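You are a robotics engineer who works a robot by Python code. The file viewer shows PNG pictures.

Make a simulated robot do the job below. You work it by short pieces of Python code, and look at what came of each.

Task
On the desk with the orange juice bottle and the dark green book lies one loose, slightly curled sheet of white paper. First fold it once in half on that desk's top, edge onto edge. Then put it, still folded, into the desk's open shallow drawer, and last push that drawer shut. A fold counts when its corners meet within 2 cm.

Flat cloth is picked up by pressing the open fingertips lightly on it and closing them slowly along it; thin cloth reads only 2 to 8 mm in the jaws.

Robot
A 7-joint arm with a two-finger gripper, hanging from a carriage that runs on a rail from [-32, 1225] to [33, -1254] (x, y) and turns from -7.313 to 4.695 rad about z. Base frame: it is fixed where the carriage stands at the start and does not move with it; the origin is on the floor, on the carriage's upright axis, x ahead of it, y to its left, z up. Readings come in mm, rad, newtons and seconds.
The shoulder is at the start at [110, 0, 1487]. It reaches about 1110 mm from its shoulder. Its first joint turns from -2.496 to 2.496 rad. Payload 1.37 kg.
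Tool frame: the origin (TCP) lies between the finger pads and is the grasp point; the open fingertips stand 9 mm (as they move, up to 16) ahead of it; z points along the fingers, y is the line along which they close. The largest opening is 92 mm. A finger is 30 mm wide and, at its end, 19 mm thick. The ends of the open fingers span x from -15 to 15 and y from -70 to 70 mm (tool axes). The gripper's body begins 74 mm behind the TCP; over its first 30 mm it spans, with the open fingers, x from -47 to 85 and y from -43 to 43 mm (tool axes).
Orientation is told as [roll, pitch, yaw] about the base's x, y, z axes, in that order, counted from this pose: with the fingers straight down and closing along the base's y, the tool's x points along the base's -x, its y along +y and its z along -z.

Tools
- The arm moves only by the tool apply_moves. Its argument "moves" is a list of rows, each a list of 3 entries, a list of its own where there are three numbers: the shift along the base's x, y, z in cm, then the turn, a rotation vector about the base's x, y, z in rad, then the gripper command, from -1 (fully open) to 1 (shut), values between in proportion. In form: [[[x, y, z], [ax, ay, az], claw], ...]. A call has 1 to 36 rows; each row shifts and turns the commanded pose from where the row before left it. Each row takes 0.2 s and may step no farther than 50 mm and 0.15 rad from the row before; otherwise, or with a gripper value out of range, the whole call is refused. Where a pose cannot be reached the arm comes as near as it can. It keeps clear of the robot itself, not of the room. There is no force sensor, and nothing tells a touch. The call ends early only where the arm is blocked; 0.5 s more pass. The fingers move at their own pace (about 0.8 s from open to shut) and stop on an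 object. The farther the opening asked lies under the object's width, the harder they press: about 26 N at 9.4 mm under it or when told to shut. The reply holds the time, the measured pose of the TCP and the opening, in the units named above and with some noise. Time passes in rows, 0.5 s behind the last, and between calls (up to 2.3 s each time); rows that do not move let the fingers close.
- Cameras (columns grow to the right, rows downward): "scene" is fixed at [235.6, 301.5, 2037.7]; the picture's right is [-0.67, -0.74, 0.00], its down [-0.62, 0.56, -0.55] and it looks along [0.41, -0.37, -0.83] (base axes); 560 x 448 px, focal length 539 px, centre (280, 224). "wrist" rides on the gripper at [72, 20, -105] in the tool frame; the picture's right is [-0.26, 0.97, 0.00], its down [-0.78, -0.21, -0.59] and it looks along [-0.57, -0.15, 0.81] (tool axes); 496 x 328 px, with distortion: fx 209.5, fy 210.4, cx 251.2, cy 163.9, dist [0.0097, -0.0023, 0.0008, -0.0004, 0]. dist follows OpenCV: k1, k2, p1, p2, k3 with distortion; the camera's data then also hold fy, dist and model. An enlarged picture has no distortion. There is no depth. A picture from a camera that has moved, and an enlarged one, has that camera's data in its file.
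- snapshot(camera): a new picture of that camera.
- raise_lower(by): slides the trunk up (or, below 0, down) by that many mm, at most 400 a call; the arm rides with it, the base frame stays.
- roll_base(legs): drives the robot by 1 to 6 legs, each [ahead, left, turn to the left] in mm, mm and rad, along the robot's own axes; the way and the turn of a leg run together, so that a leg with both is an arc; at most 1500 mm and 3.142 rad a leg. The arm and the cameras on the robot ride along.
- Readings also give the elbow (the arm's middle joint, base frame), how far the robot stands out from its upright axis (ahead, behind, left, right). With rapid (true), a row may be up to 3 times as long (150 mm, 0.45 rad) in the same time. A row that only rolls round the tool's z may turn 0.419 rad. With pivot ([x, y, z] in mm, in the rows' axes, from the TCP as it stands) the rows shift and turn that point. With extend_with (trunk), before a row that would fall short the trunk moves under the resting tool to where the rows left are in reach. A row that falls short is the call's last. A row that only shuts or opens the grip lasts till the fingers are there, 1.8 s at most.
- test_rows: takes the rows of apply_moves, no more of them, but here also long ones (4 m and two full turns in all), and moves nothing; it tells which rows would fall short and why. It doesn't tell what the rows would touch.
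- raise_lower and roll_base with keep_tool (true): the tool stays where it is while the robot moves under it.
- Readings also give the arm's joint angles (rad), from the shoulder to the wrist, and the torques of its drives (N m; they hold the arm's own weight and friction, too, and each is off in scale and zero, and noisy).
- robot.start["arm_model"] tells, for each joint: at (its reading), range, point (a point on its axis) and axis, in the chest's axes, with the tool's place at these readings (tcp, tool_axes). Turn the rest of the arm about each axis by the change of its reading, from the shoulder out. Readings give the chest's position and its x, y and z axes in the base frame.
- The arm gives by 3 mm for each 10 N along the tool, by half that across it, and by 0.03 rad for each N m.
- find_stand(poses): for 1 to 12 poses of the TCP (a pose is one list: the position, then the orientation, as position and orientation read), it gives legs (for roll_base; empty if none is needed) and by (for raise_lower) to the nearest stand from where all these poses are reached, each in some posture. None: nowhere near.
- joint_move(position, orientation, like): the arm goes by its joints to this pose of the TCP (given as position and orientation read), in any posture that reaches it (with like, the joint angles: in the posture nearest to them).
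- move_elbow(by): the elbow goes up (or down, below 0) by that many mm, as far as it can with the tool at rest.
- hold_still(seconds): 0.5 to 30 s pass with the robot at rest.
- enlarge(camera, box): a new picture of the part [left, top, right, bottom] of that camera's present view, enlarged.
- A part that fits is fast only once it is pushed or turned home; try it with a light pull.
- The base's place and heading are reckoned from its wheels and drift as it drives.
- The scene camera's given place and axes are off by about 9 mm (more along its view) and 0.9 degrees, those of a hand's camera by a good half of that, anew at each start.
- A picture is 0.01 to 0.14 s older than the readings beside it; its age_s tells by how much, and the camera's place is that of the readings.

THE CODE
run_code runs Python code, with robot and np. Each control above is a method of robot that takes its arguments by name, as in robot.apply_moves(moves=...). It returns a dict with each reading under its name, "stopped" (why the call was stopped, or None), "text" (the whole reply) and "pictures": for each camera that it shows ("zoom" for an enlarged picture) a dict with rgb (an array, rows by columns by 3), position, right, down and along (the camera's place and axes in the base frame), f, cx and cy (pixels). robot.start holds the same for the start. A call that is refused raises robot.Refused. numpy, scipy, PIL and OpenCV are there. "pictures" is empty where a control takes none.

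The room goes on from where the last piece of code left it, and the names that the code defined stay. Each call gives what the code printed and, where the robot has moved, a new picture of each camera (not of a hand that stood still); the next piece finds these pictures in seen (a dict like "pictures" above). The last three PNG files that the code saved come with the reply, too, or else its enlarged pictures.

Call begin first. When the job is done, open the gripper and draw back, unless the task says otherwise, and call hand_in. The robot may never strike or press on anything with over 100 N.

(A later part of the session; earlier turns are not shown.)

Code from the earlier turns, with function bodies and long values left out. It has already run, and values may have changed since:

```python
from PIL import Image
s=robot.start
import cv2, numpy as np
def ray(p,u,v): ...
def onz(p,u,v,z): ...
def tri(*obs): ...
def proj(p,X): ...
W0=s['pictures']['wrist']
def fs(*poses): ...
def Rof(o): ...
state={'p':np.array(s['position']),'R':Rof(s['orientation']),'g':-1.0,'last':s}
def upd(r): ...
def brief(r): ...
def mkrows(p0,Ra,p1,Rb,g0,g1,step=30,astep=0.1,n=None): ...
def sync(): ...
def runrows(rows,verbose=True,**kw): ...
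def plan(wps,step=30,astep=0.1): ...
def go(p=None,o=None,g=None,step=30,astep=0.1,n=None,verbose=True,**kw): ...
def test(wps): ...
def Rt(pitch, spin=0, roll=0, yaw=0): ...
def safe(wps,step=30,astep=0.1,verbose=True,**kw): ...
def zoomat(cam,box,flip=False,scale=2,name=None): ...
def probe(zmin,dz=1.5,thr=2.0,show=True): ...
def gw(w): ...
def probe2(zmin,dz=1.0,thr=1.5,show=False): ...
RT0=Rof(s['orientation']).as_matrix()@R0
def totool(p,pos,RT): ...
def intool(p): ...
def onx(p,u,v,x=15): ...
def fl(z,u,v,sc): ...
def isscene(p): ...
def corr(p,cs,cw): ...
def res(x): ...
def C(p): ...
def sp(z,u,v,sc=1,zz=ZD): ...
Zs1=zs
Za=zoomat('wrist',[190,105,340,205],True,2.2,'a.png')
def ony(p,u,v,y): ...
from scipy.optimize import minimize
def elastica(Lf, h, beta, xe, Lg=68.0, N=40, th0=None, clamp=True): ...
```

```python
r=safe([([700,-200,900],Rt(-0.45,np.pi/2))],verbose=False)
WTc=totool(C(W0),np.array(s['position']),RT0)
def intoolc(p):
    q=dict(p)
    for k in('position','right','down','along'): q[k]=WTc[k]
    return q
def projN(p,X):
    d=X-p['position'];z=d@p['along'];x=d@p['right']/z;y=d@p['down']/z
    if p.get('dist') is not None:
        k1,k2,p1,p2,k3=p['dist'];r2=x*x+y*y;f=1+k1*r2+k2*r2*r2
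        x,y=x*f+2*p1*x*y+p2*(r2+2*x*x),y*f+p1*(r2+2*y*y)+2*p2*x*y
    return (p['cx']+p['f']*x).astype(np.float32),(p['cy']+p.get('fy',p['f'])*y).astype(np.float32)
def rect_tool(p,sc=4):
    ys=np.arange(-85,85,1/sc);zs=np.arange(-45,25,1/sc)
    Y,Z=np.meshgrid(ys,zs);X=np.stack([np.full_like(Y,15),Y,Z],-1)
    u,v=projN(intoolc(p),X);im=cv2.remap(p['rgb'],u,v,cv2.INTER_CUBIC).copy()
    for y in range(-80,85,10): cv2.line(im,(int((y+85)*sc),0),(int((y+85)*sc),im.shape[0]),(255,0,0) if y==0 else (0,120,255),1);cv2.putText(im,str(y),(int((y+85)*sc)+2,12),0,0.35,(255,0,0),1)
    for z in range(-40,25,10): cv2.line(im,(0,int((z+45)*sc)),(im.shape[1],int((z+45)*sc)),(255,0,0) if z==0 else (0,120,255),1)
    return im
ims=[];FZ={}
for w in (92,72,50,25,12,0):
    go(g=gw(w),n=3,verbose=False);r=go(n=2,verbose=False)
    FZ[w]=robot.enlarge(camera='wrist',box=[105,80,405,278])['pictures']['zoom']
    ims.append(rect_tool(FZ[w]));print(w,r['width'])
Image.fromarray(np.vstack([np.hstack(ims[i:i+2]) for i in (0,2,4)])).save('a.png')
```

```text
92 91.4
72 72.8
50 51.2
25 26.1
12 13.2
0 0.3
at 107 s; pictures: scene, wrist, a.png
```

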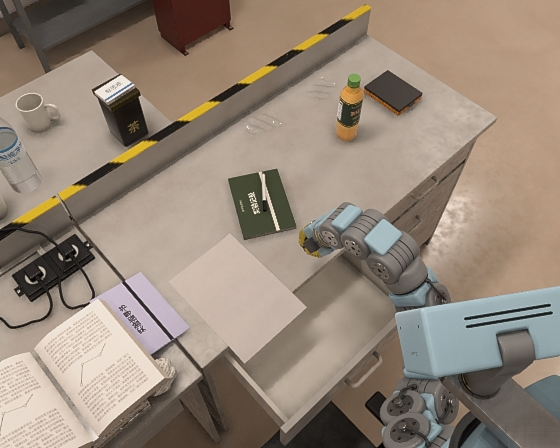

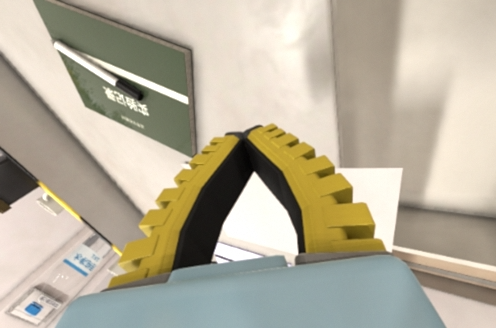

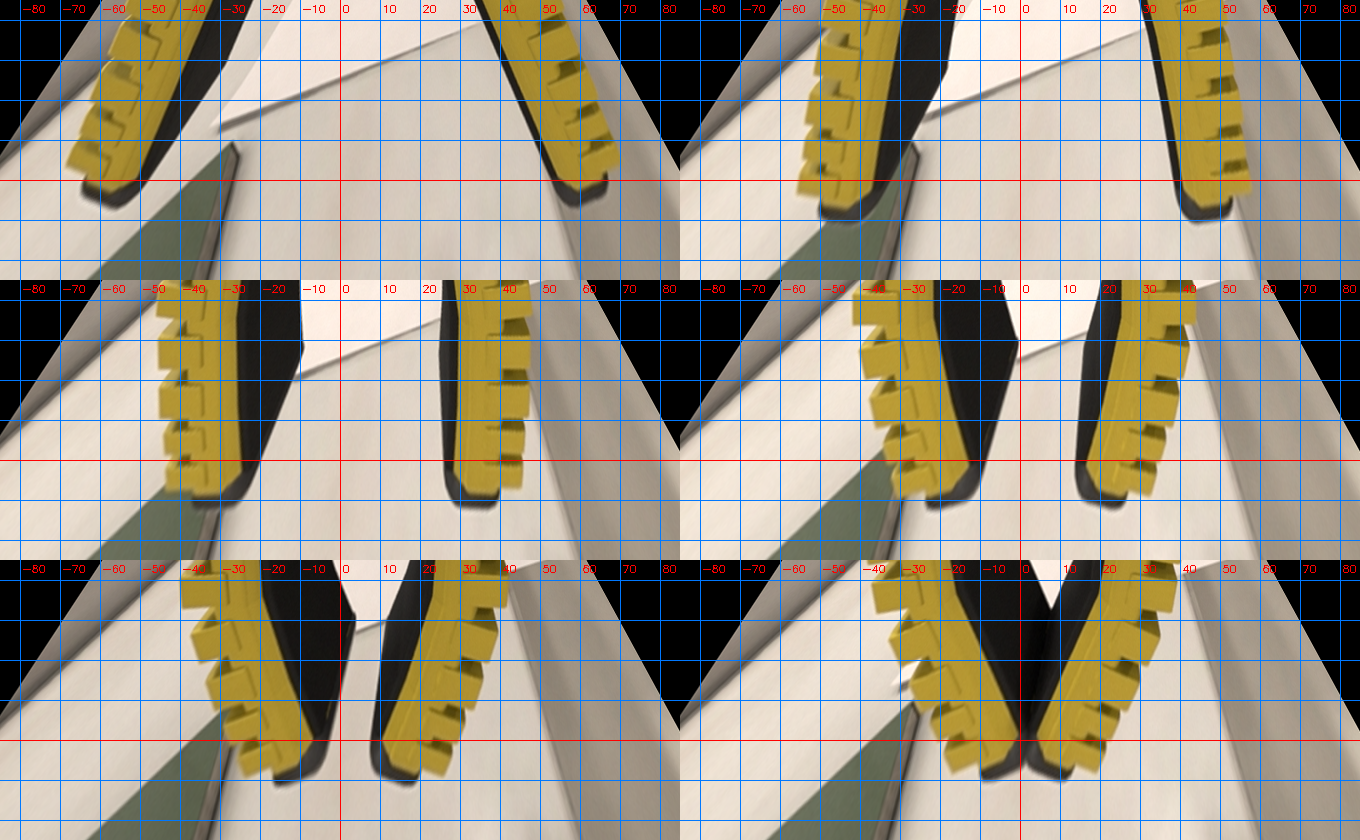

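```python
r=safe([([760,-8,850],Rt(-0.3,np.pi/2)),([760,-8,823],None)],verbose=False)
L=probe2(809);print(L[-3:])
z0=state['p'][2]
r=safe([([738,-9,z0],None),([738,-9,z0],None,None,1),([738,-9,z0+20],None)],step=6)
r=safe([([640,-12,900],Rt(-0.7,np.pi/2),-1)])
zs=zoomat('scene',[130,210,330,390],False,1.6,'a.png')
```

```text
[[819.  818.5  12.9   4.4   5.5]
 [818.  816.5  11.9   3.1   6. ]
 [817.  816.   10.9   2.4   5. ]]
t 114.2 pos [738.7, -9.7, 835.5] ori [-0.301, 0.001, 1.574] w 0.3 stop None
   q [-0.407, 0.239, 0.548, 0.393, 0.963, -0.67, -1.237] tau [0.25, 12.29, 5.73, 3.19, -0.35, 0.41, 0.0] elbow [469.3, -82.8, 988.9] trunk [-123.0, 458.0]
NOT RUN: would fall short: row 4 (row 4: joint 3, 4 at its end (1 is at the shoulder); short by 9.0 mm and 0.035 rad; the last pose is in reach with the trunk moved by -100.0 mm; with extend_with the robot looks for a place from which the rows are in reach)
at 114 s; pictures: scene, wrist, a.png
```

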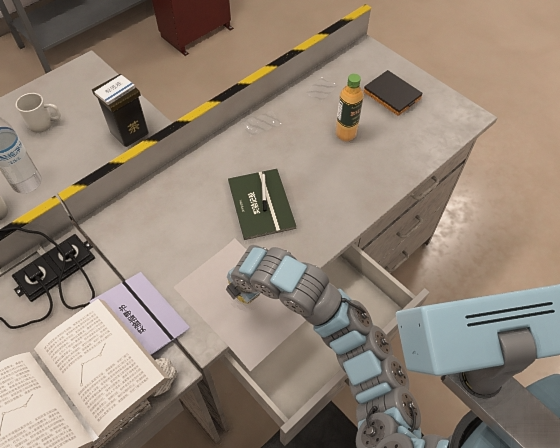

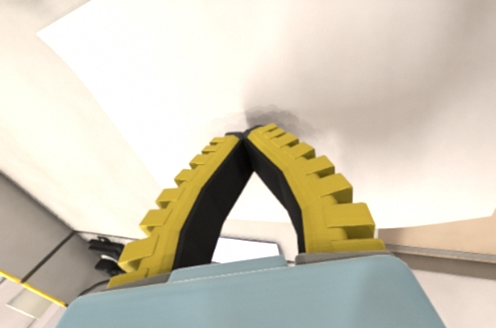

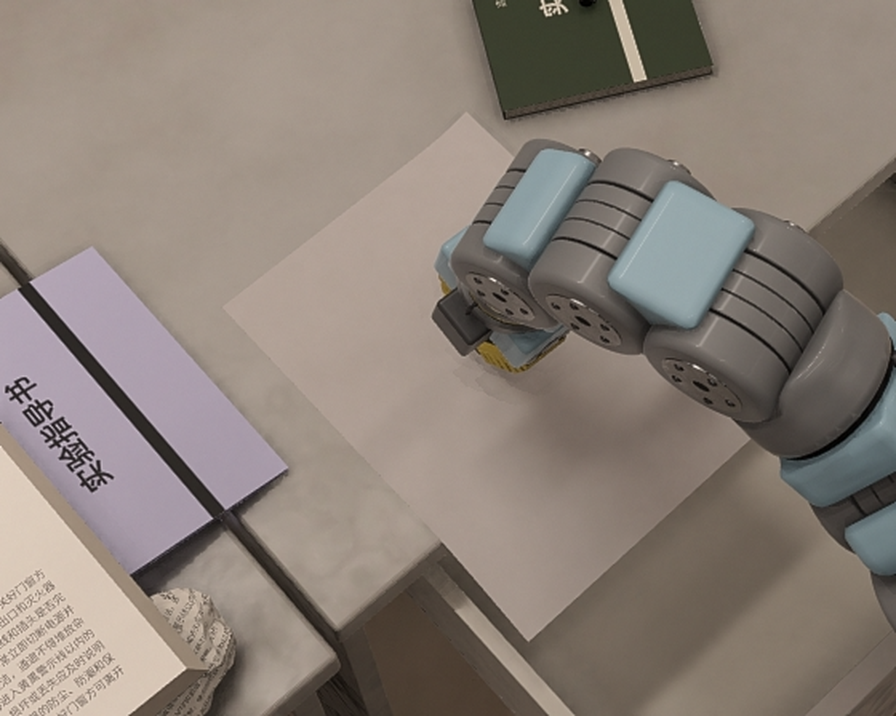

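```python
def pose(p,R): return list(map(float,p))+list(map(float,R.as_euler('xyz')))
P1=pose([560,-12,805],Rt(-1.1,np.pi/2));P2=pose([628,-12,812],Rt(-1.1,np.pi/2))
P3=pose([680,-12,1080],Rt(-0.3,np.pi/2));P5=pose([790,0,930],Rt(-0.5,-np.pi/2));P6=pose([720,0,820],Rt(-0.7,-np.pi/2));P7=pose([760,0,812],Rt(0.1,-np.pi/2))
for nm,ps in (('1',[P1]),('2',[P2]),('12',[P1,P2]),('123',[P1,P2,P3]),('3',[P3]),('56',[P5,P6]),('567',[P5,P6,P7])):
    print(nm,fs(*ps))
```

```text
1 ([], 100.0)
2 ([], 100.0)
12 ([], 100.0)
123 ([[-0.7, 25.3, 0.0]], 200.0)
3 ([[-0.7, 25.3, 0.0]], 200.0)
56 ([], 0.0)
567 ([], 0.0)
at 114 s; pictures: scene, wrist
```

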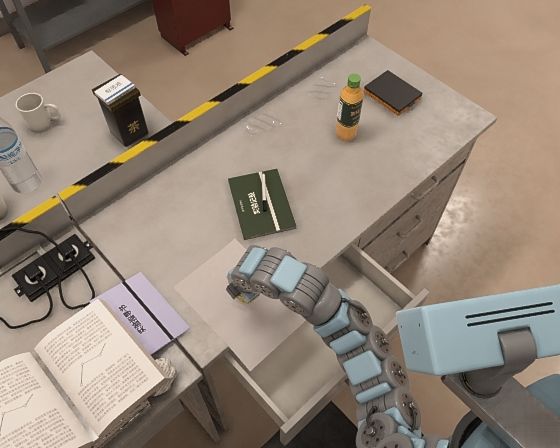

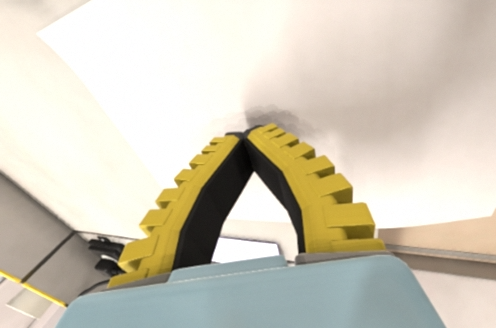

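```python
r=safe([([730,-12,880],Rt(-0.5,np.pi/2))],verbose=False)
r=upd(robot.raise_lower(by=250,keep_tool=True));brief(r);sync()
r=safe([([640,-12,900],Rt(-0.8,np.pi/2),-1),([545,-12,870],Rt(-1.1,np.pi/2),-1)])
zs=zoomat('scene',[130,210,330,390],False,1.6,'a.png')
```

```text
t 119.6 pos [730.0, -12.3, 879.0] ori [-0.497, 0.005, 1.575] w 0.3 stop None
   q [-0.532, 0.086, 0.517, 0.349, 0.815, -0.424, -1.185] tau [0.97, 9.75, 8.59, 3.55, -0.47, 0.5, 0.09] elbow [394.4, -91.3, 1106.1] trunk [-360.0, 221.0]
t 121.6 pos [546.7, -12.7, 871.4] ori [-1.1, -0.002, 1.57] w 92.0 stop None
   q [-0.208, -0.166, 0.311, 0.534, -0.257, -0.225, -0.637] tau [1.21, 2.81, 2.1, 5.72, -1.08, 0.53, 0.04] elbow [119.8, -114.0, 1005.1] trunk [-360.0, 221.0]
at 122 s; pictures: scene, wrist, a.png
```

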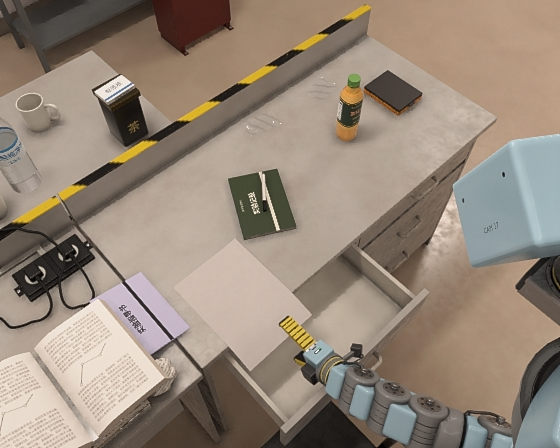

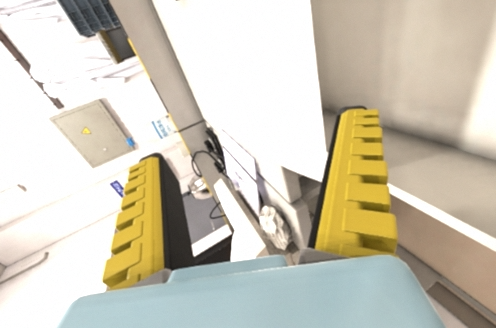

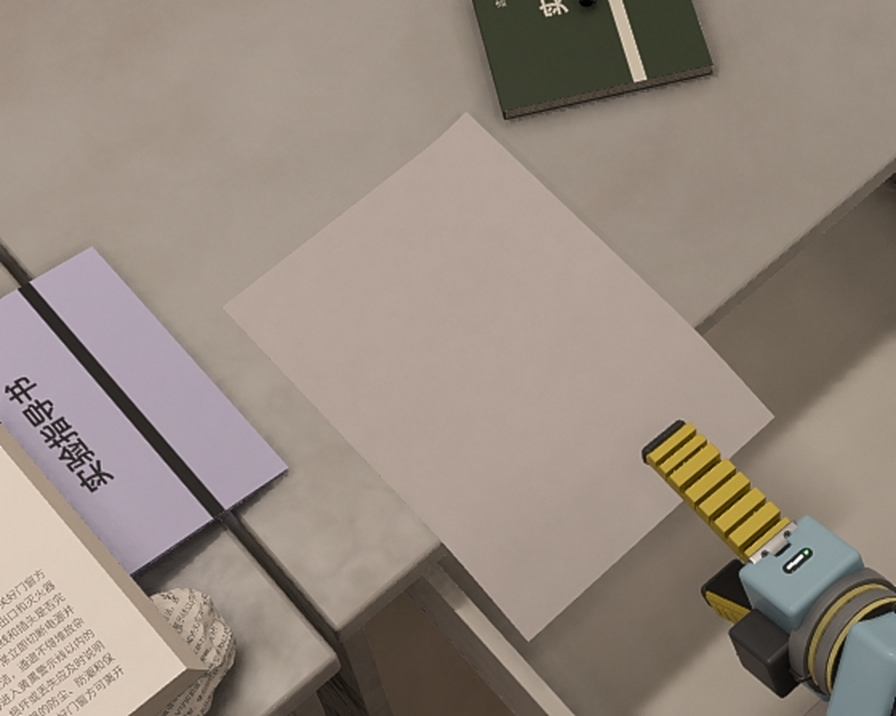

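```python
FRp,FLp=sp(zs,466,112,1.6,808),sp(zs,222,306,1.6)
NLp=tri((C(zs),528/1.6,642/1.6),(C(seen['wrist']),326,182))
print(FRp,FLp,NLp,sp(zs,528,642,1.6,787),sp(zs,774,417,1.6,790))
r=safe([([545,-12,805],Rt(-1.1,np.pi/2,yaw=0.04)),([590,-11,805],None)],step=20)
Zb=zoomat('wrist',[130,0,400,260],False,1.6,'a.png')
```

```text
[ 883.  -103.6  808. ] [875.7 103.7 801.5] (array([583.6,  91.7, 784.6]), [1.9, 1.9]) [581.1  93.1 787. ] [ 588.6 -114.1  790. ]
t 123.4 pos [589.3, -11.7, 805.0] ori [-1.105, -0.008, 1.613] w 92.0 stop None
   q [-0.302, -0.112, 0.234, 0.431, -0.353, -0.136, -0.651] tau [1.03, 6.01, 3.33, 7.11, -0.81, 0.79, 0.02] elbow [152.8, -90.6, 972.3] trunk [-360.0, 221.0]
at 123 s; pictures: scene, wrist, a.png
```

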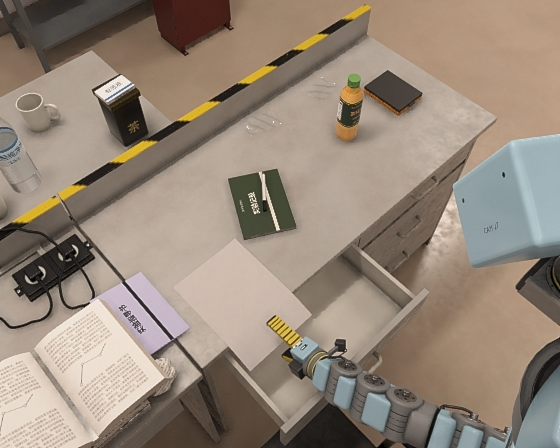

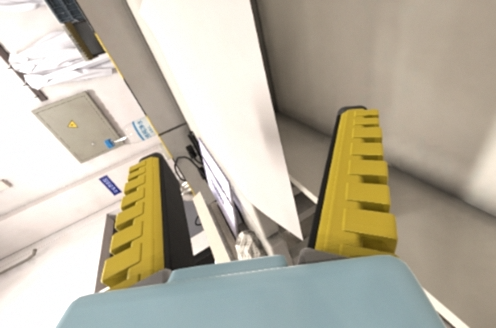

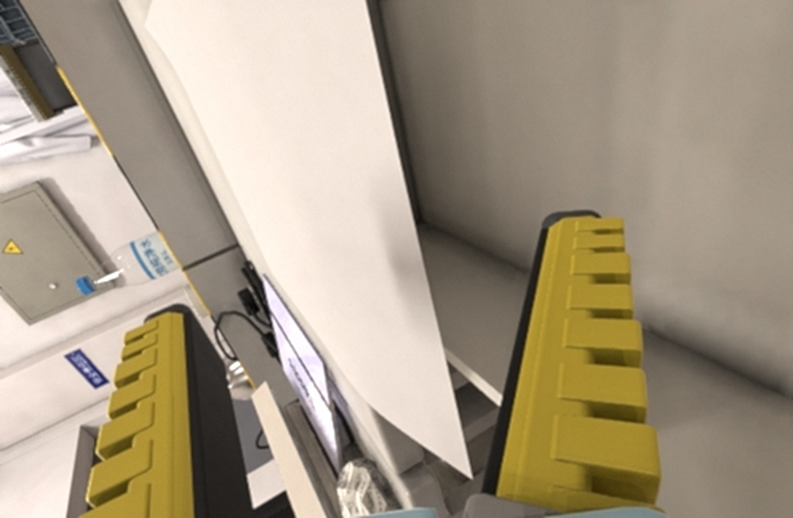

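```python
Rg=Rt(-1.2,np.pi/2,yaw=0.04)
r=safe([([600,-10.5,798],Rg),([636,-9,798],Rg)],step=12)
Wa=robot.snapshot(camera='wrist')['pictures']['wrist']
r=safe([([636,-9,802],Rg,gw(50),4),([637,-9,809],Rg,gw(10),5),([637,-9,810],Rg,1,3),(None,None,1,3)])
Zb=zoomat('wrist',[130,0,400,260],False,1.6,'a.png')
zs=zoomat('scene',[130,210,330,390],False,1.6,'b.png')
```

```text
t 125.0 pos [635.4, -9.6, 797.0] ori [-1.207, -0.004, 1.612] w 92.0 stop None
   q [-0.197, -0.052, 0.134, 0.367, -0.55, -0.052, -0.7] tau [0.37, 7.21, 2.59, 7.59, -0.38, 0.83, 0.01] elbow [186.0, -52.8, 946.7] trunk [-360.0, 221.0]
!! time: 130.4
position: [636.2, -10.0, 810.7]
orientation: [-1.198, -0.005, 1.609]
width: 2.3
joint angles: [-0.243, -0.061, 0.171, 0.384, -0.49, -0.079, -0.677]
joint torques: [0.52, 9.87, 3.31, 4.34, -0.29, -0.84, -0.03]
elbow: [184.5, -66.1, 953.6]
joints allow a turn about the tool's z of: [6.283, -4.363]
trunk travel left (down, up): [-359.0, 222.0]
robot x, y, heading: [-0.7, 0.2, -0.003]
stands out: [657.0, 140.0, 100.0, 140.0]
chest position: [-0.1, -0.5, 1441.5]
chest axes: [[1.0, 0.0, -0.0004], [0.0, 1.0, 0.0001], [0.0004, -0.0001, 1.0]]
stopped in row 15: the arm was blocked; the commanded pose is now the measured one
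t 130.4 pos [636.2, -10.0, 810.7] ori [-1.198, -0.005, 1.609] w 2.3 stop stopped in row 15: the arm was blocked; the commanded pose is now the measured one
   q [-0.243, -0.061, 0.171, 0.384, -0.49, -0.079, -0.677] tau [0.52, 9.87, 3.31, 4.34, -0.29, -0.84, -0.03] elbow [184.5, -66.1, 953.6] trunk [-359.0, 222.0]
at 132 s; pictures: scene, wrist, a.png, b.png
```

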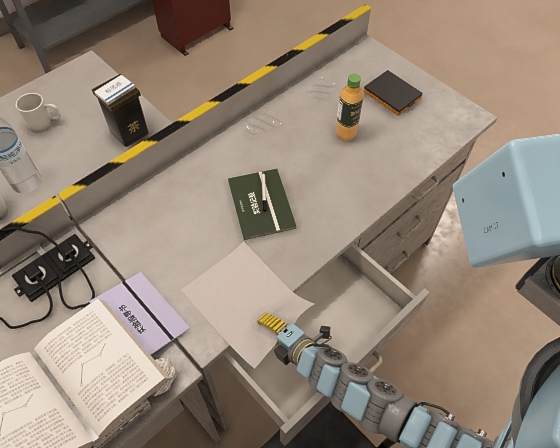

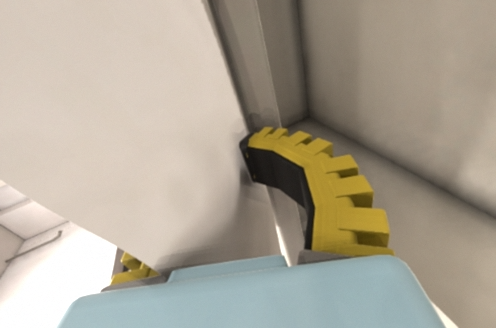

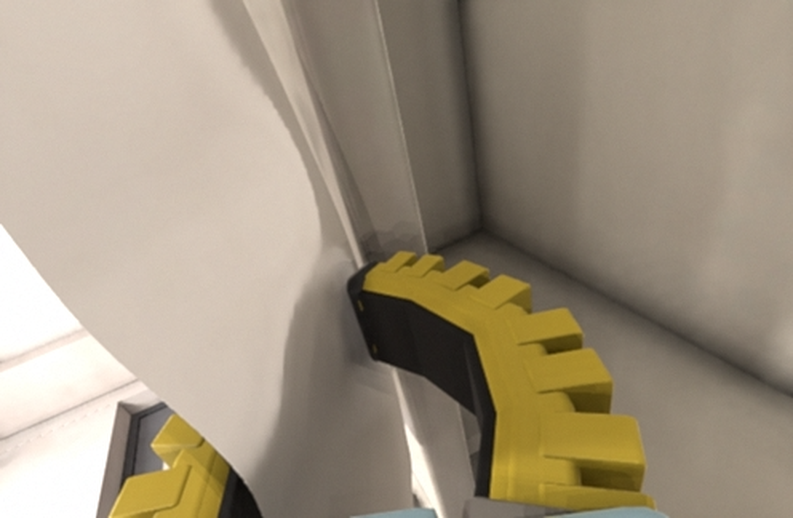

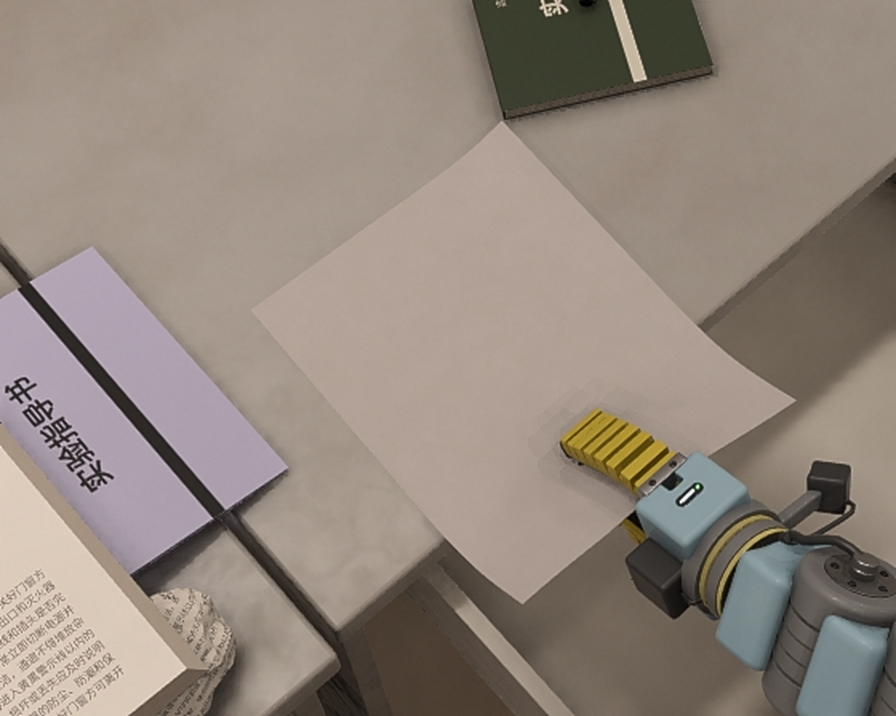

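```python
state['g']=1.0
r=safe([([628,-10,818],None),([628,-6,835],None)],step=8)
Zb=zoomat('wrist',[130,0,400,260],False,1.6,'a.png')
zs=zoomat('scene',[130,210,330,390],False,1.6,'b.png')
```

```text
!! time: 137.6
position: [631.9, -8.8, 818.4]
orientation: [-1.202, -0.004, 1.611]
width: 2.3
joint angles: [-0.248, -0.07, 0.18, 0.396, -0.478, -0.089, -0.67]
joint torques: [0.54, 5.02, 2.86, 7.7, -0.57, 0.77, -0.01]
elbow: [183.0, -69.0, 961.9]
joints allow a turn about the tool's z of: [6.283, -4.189]
trunk travel left (down, up): [-359.0, 222.0]
robot x, y, heading: [-0.7, 0.2, -0.003]
stands out: [651.0, 140.0, 100.0, 145.0]
chest position: [-0.0, -0.5, 1441.6]
chest axes: [[1.0, 0.0, -0.0003], [0.0, 1.0, 0.0], [0.0003, 0.0, 1.0]]
stopped in row 4: the arm was blocked; the commanded pose is now the measured one
t 137.6 pos [631.9, -8.8, 818.4] ori [-1.202, -0.004, 1.611] w 2.3 stop stopped in row 4: the arm was blocked; the commanded pose is now the measured one
   q [-0.248, -0.07, 0.18, 0.396, -0.478, -0.089, -0.67] tau [0.54, 5.02, 2.86, 7.7, -0.57, 0.77, -0.01] elbow [183.0, -69.0, 961.9] trunk [-359.0, 222.0]
at 138 s; pictures: scene, wrist, a.png, b.png
```

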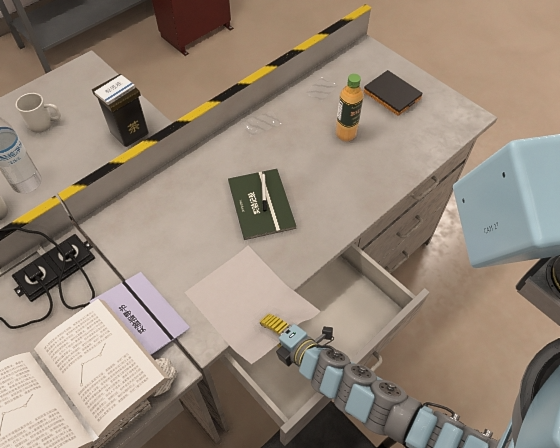

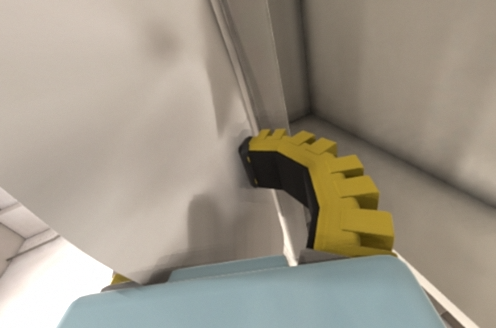

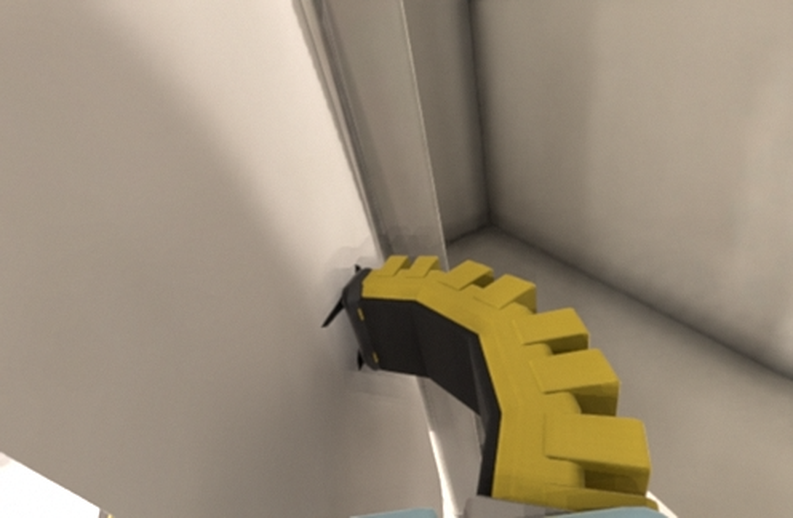

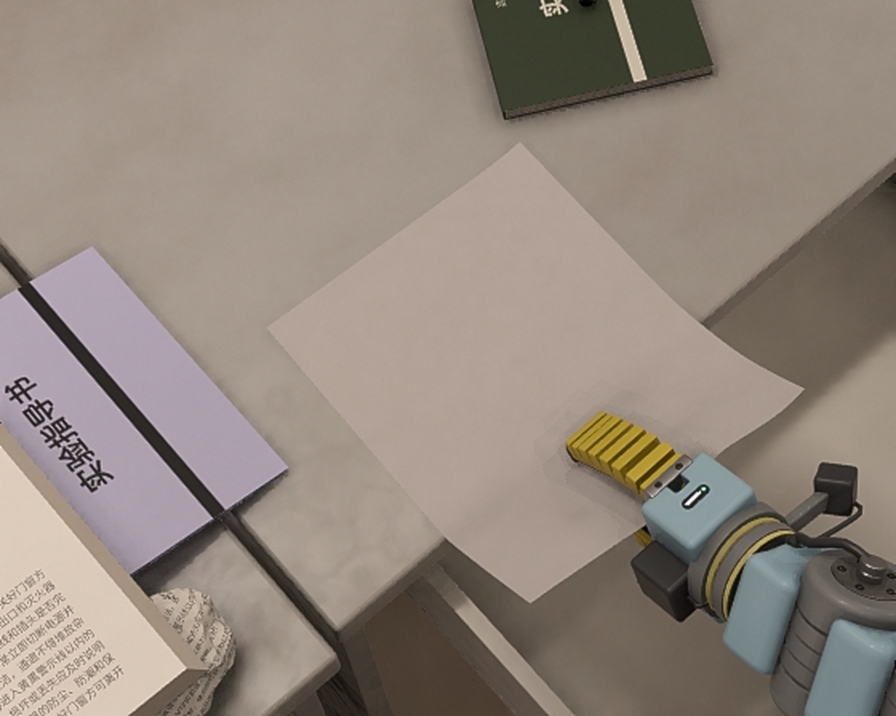

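```python
r=runrows([[[0,0,0],[0,0,0],gw(12)],[[0,0,0],[0,0,0],gw(25)],[[0,0,0],[0,0,0],gw(25)]])
Zb=zoomat('wrist',[130,0,400,260],False,1.6,'a.png')
zs=zoomat('scene',[130,210,330,390],False,1.6,'b.png')
```

```text
!! time: 143.8
position: [631.5, -7.7, 819.3]
orientation: [-1.198, -0.004, 1.61]
width: 6.1
joint angles: [-0.253, -0.072, 0.185, 0.398, -0.469, -0.093, -0.668]
joint torques: [0.78, 6.59, 3.14, 6.3, -0.61, 0.72, 0.02]
elbow: [180.8, -69.8, 962.1]
joints allow a turn about the tool's z of: [6.283, -4.189]
trunk travel left (down, up): [-359.0, 222.0]
robot x, y, heading: [-0.7, 0.2, -0.003]
stands out: [651.0, 140.0, 100.0, 148.0]
chest position: [0.2, -0.5, 1441.6]
chest axes: [[1.0, 0.0, 0.0], [0.0, 1.0, 0.0], [0.0, 0.0, 1.0]]
stopped in row 1: the arm was blocked; the commanded pose is now the measured one
t 143.8 pos [631.5, -7.7, 819.3] ori [-1.198, -0.004, 1.61] w 6.1 stop stopped in row 1: the arm was blocked; the commanded pose is now the measured one
   q [-0.253, -0.072, 0.185, 0.398, -0.469, -0.093, -0.668] tau [0.78, 6.59, 3.14, 6.3, -0.61, 0.72, 0.02] elbow [180.8, -69.8, 962.1] trunk [-359.0, 222.0]
at 144 s; pictures: scene, wrist, a.png, b.png
```

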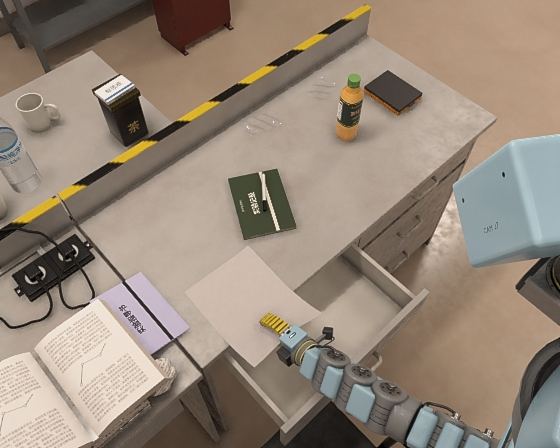

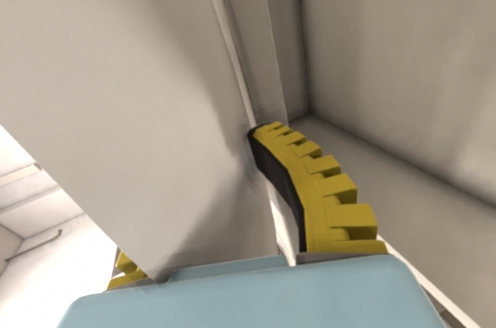

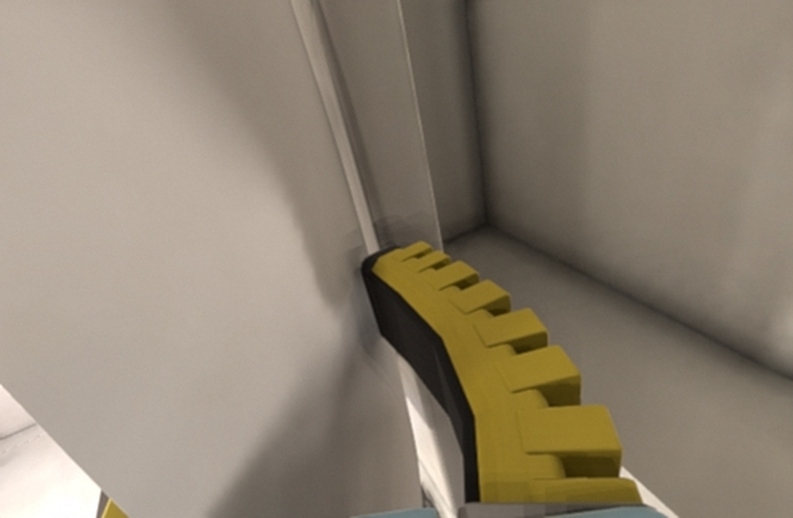

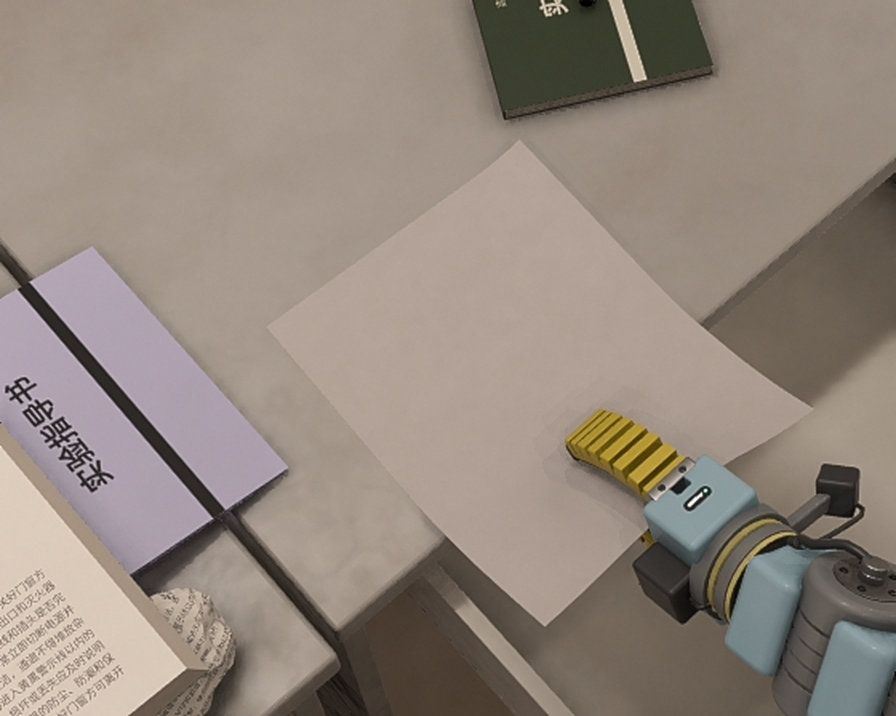

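```python
r=runrows([[[0,0,0],[0,0,0],gw(15)],[[0,0,0],[0,0,0],gw(30)],[[0,0,0],[0,0,0],gw(30)]])
Zb=zoomat('wrist',[130,0,400,260],False,1.6,'a.png')
zs=zoomat('scene',[130,210,330,390],False,1.6,'b.png')
```

```text
t 144.9 pos [631.3, -7.5, 819.4] ori [-1.198, -0.002, 1.61] w 31.1 stop None
   q [-0.253, -0.072, 0.183, 0.4, -0.471, -0.093, -0.668] tau [0.33, 6.2, 3.25, 6.46, -0.4, 0.68, 0.07] elbow [180.8, -69.8, 962.1] trunk [-359.0, 222.0]
at 145 s; pictures: scene, wrist, a.png, b.png
```

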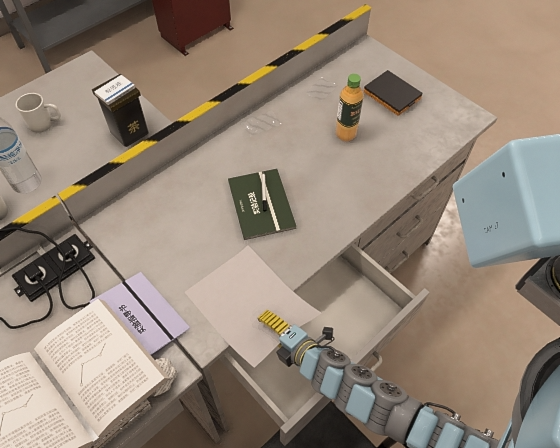

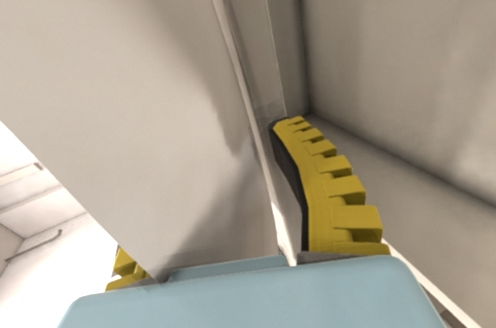

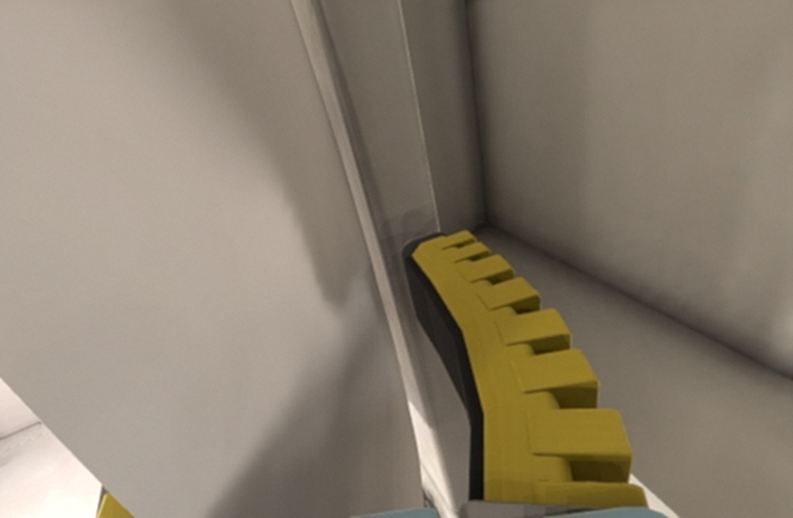

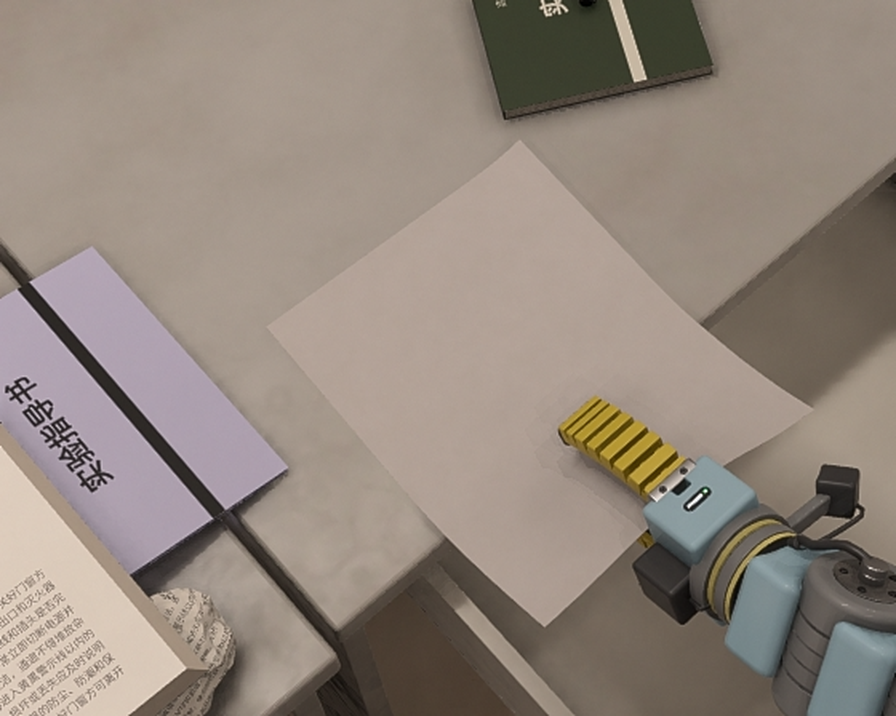

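```python
r=safe([(None,None,-1,5),([600,-8,815],None)],step=8)
Zb=zoomat('wrist',[130,0,400,260],False,1.6,'a.png')
zs=zoomat('scene',[130,210,330,390],False,1.6,'b.png')
```

```text
t 148.2 pos [598.5, -8.8, 813.5] ori [-1.2, -0.002, 1.611] w 91.8 stop None
   q [-0.215, -0.096, 0.161, 0.415, -0.518, -0.086, -0.679] tau [0.69, 5.09, 2.58, 6.63, -0.37, 0.68, 0.0] elbow [147.3, -67.8, 957.7] trunk [-359.0, 222.0]
at 148 s; pictures: scene, wrist, a.png, b.png
```

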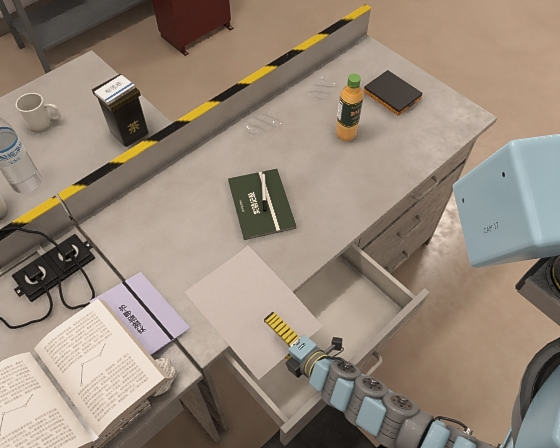

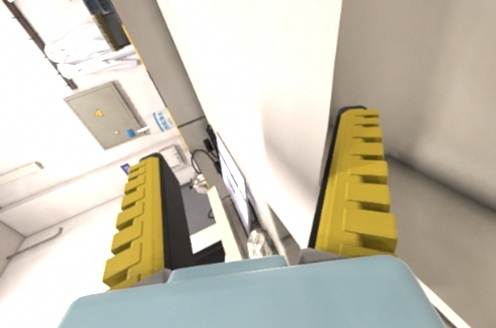

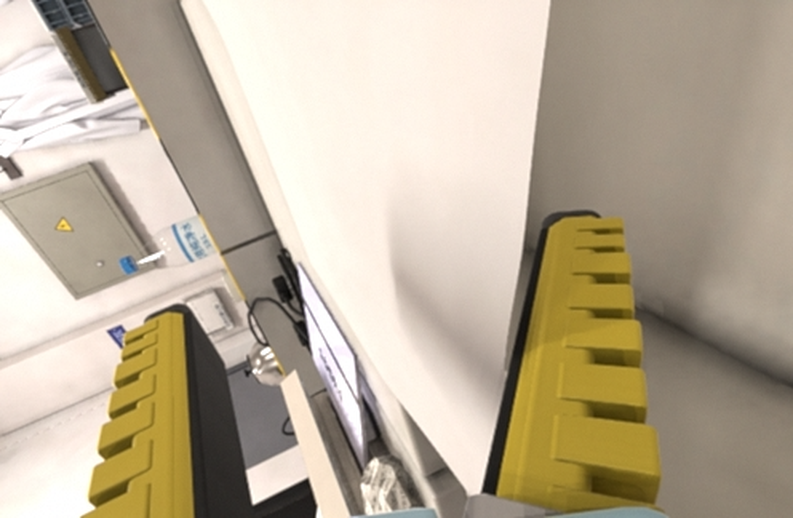

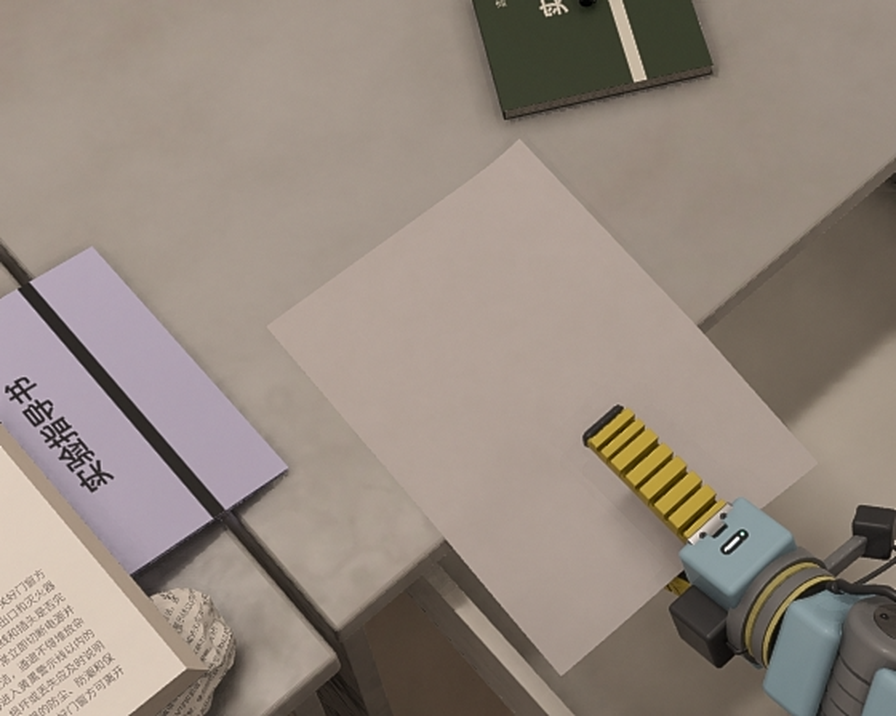

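```python
FRp,FLp=sp(zs,520,140,1.6,808),sp(zs,267,327,1.6)
print(FRp,FLp,sp(zs,562,677,1.6,775),sp(zs,818,465,1.6,785))
e=(FLp-FRp)[:2];e/=np.linalg.norm(e);ax=np.array([e[1],-e[0]]);yaw=np.arctan2(ax[1],ax[0]);mid=(FRp+FLp)[:2]/2
print(yaw,mid,mid-ax*296,mid-ax*250)
```

```text
[ 841.8 -117.   808. ] [844.5  90.7 801.5] [554.9  89.3 775. ] [ 548.4 -114.4  785. ]
-0.012747494200687963 [843.1 -13.1] [547.2  -9.4] [593.2  -9.9]
at 148 s; pictures: none, as the robot has not moved
```

```python
Rg=Rt(-1.25,np.pi/2,yaw=-0.013)
r=safe([([592,-10,803],Rg)],step=8)
r=safe([([592,-10,805],Rg,gw(50),4),([592,-10,808],Rg,gw(14),5),(None,None,None,2)])
r=runrows([[[0,0,0],[0,0,0],gw(8)]]*2)
r=runrows([[[0,0,0],[0,0,0],gw(4)]]*2)
Zb=zoomat('wrist',[130,0,400,260],False,1.6,'a.png')
zs=zoomat('scene',[130,210,330,390],False,1.6,'b.png')
```

```text
t 149.2 pos [591.0, -11.8, 802.9] ori [-1.249, 0.0, 1.557] w 91.8 stop None
   q [-0.051, -0.091, 0.04, 0.396, -0.712, -0.03, -0.763] tau [1.12, 5.93, 0.77, 8.39, -0.23, 0.52, -0.02] elbow [131.5, -18.0, 944.6] trunk [-359.0, 222.0]
t 152.8 pos [590.4, -10.6, 807.1] ori [-1.248, 0.0, 1.557] w 15.7 stop None
   q [-0.068, -0.093, 0.049, 0.401, -0.7, -0.038, -0.754] tau [0.96, 5.33, 0.71, 6.86, -0.2, 0.78, -0.03] elbow [131.1, -23.4, 943.1] trunk [-359.0, 222.0]
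t 153.6 pos [590.5, -10.6, 807.2] ori [-1.249, 0.0, 1.557] w 9.0 stop None
   q [-0.068, -0.093, 0.049, 0.401, -0.7, -0.038, -0.754] tau [0.5, 5.62, 0.75, 6.73, -0.25, 0.79, 0.0] elbow [131.1, -23.4, 943.1] trunk [-359.0, 222.0]
t 154.6 pos [590.5, -10.6, 807.3] ori [-1.249, 0.0, 1.557] w 6.6 stop None
   q [-0.068, -0.093, 0.049, 0.401, -0.7, -0.038, -0.754] tau [0.9, 5.48, 0.83, 6.85, -0.21, 0.76, -0.03] elbow [131.1, -23.4, 943.1] trunk [-359.0, 222.0]
at 155 s; pictures: scene, wrist, a.png, b.png
```

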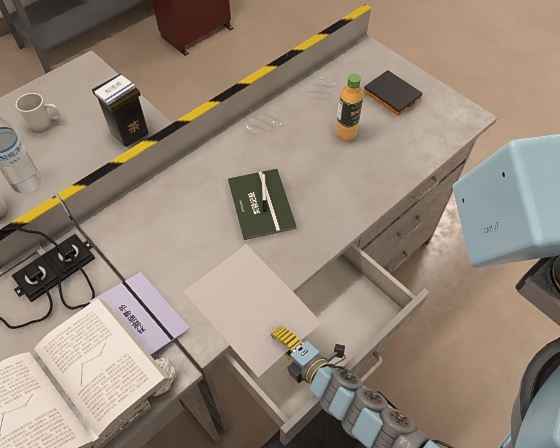

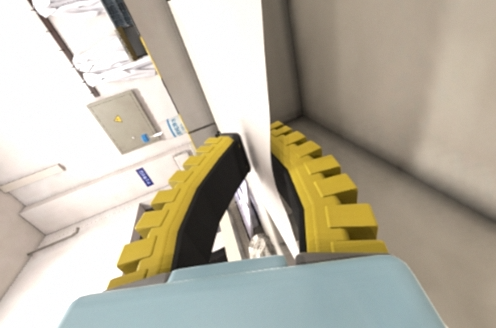

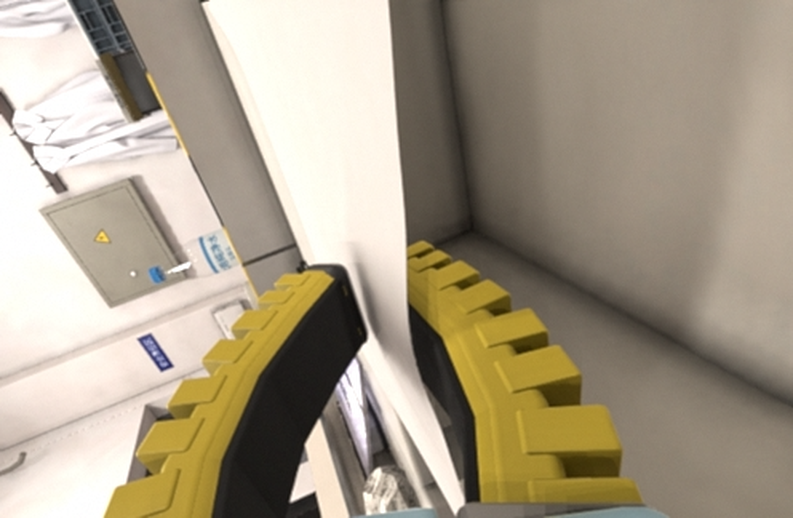

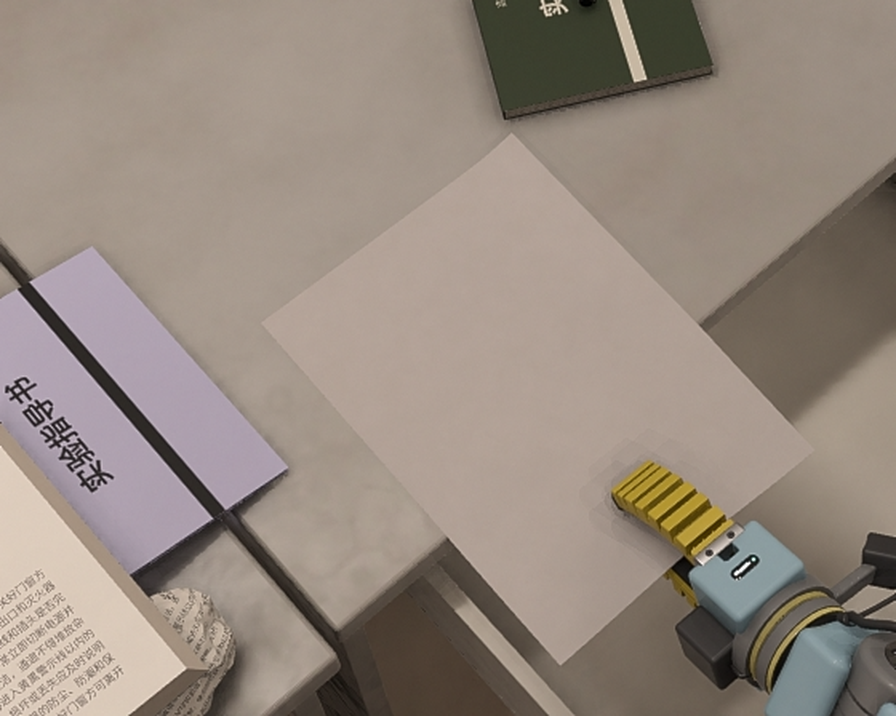

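```python
r=runrows([[[0,0,0],[0,0,0],gw(0.9)]]*2)
Zb=zoomat('wrist',[130,0,400,260],False,1.6,'a.png')
```

```text
t 155.7 pos [590.3, -10.5, 807.3] ori [-1.248, 0.0, 1.556] w 0.0 stop None
   q [-0.068, -0.094, 0.049, 0.401, -0.7, -0.038, -0.754] tau [0.65, 9.85, 1.07, 5.71, -0.34, 2.88, 0.0] elbow [131.1, -23.4, 943.1] trunk [-359.0, 222.0]
at 158 s; pictures: scene, wrist, a.png
```

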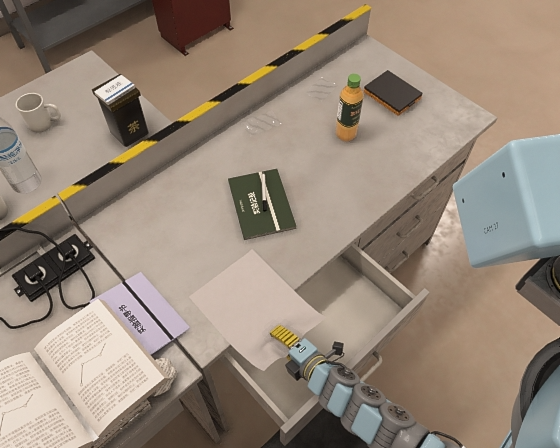

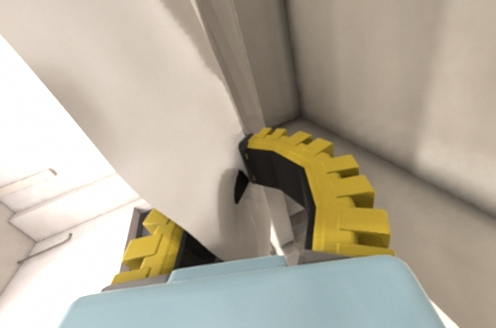

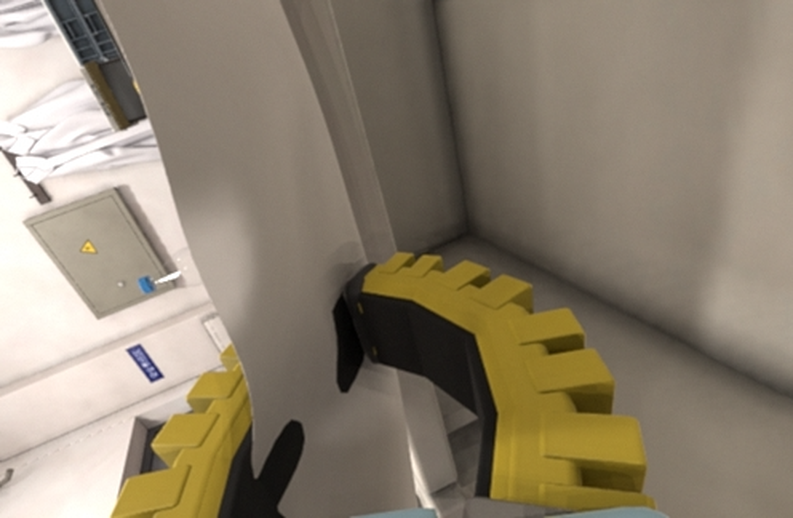

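```python
r=runrows([[[0,0,0],[0,0,0],gw(4.2)]]*2)
Zb=zoomat('wrist',[130,0,400,260],False,1.6,'a.png')
zs=zoomat('scene',[130,210,330,390],False,1.6,'b.png')
```

```text
t 164.6 pos [598.0, -11.8, 811.0] ori [-1.206, 0.001, 1.559] w 4.5 stop None
   q [-0.161, -0.093, 0.101, 0.414, -0.606, -0.082, -0.714] tau [0.56, 5.68, 1.89, 6.64, -0.46, 0.69, 0.02] elbow [142.8, -40.4, 949.7] trunk [-359.0, 222.0]
at 165 s; pictures: scene, wrist, a.png, b.png
```

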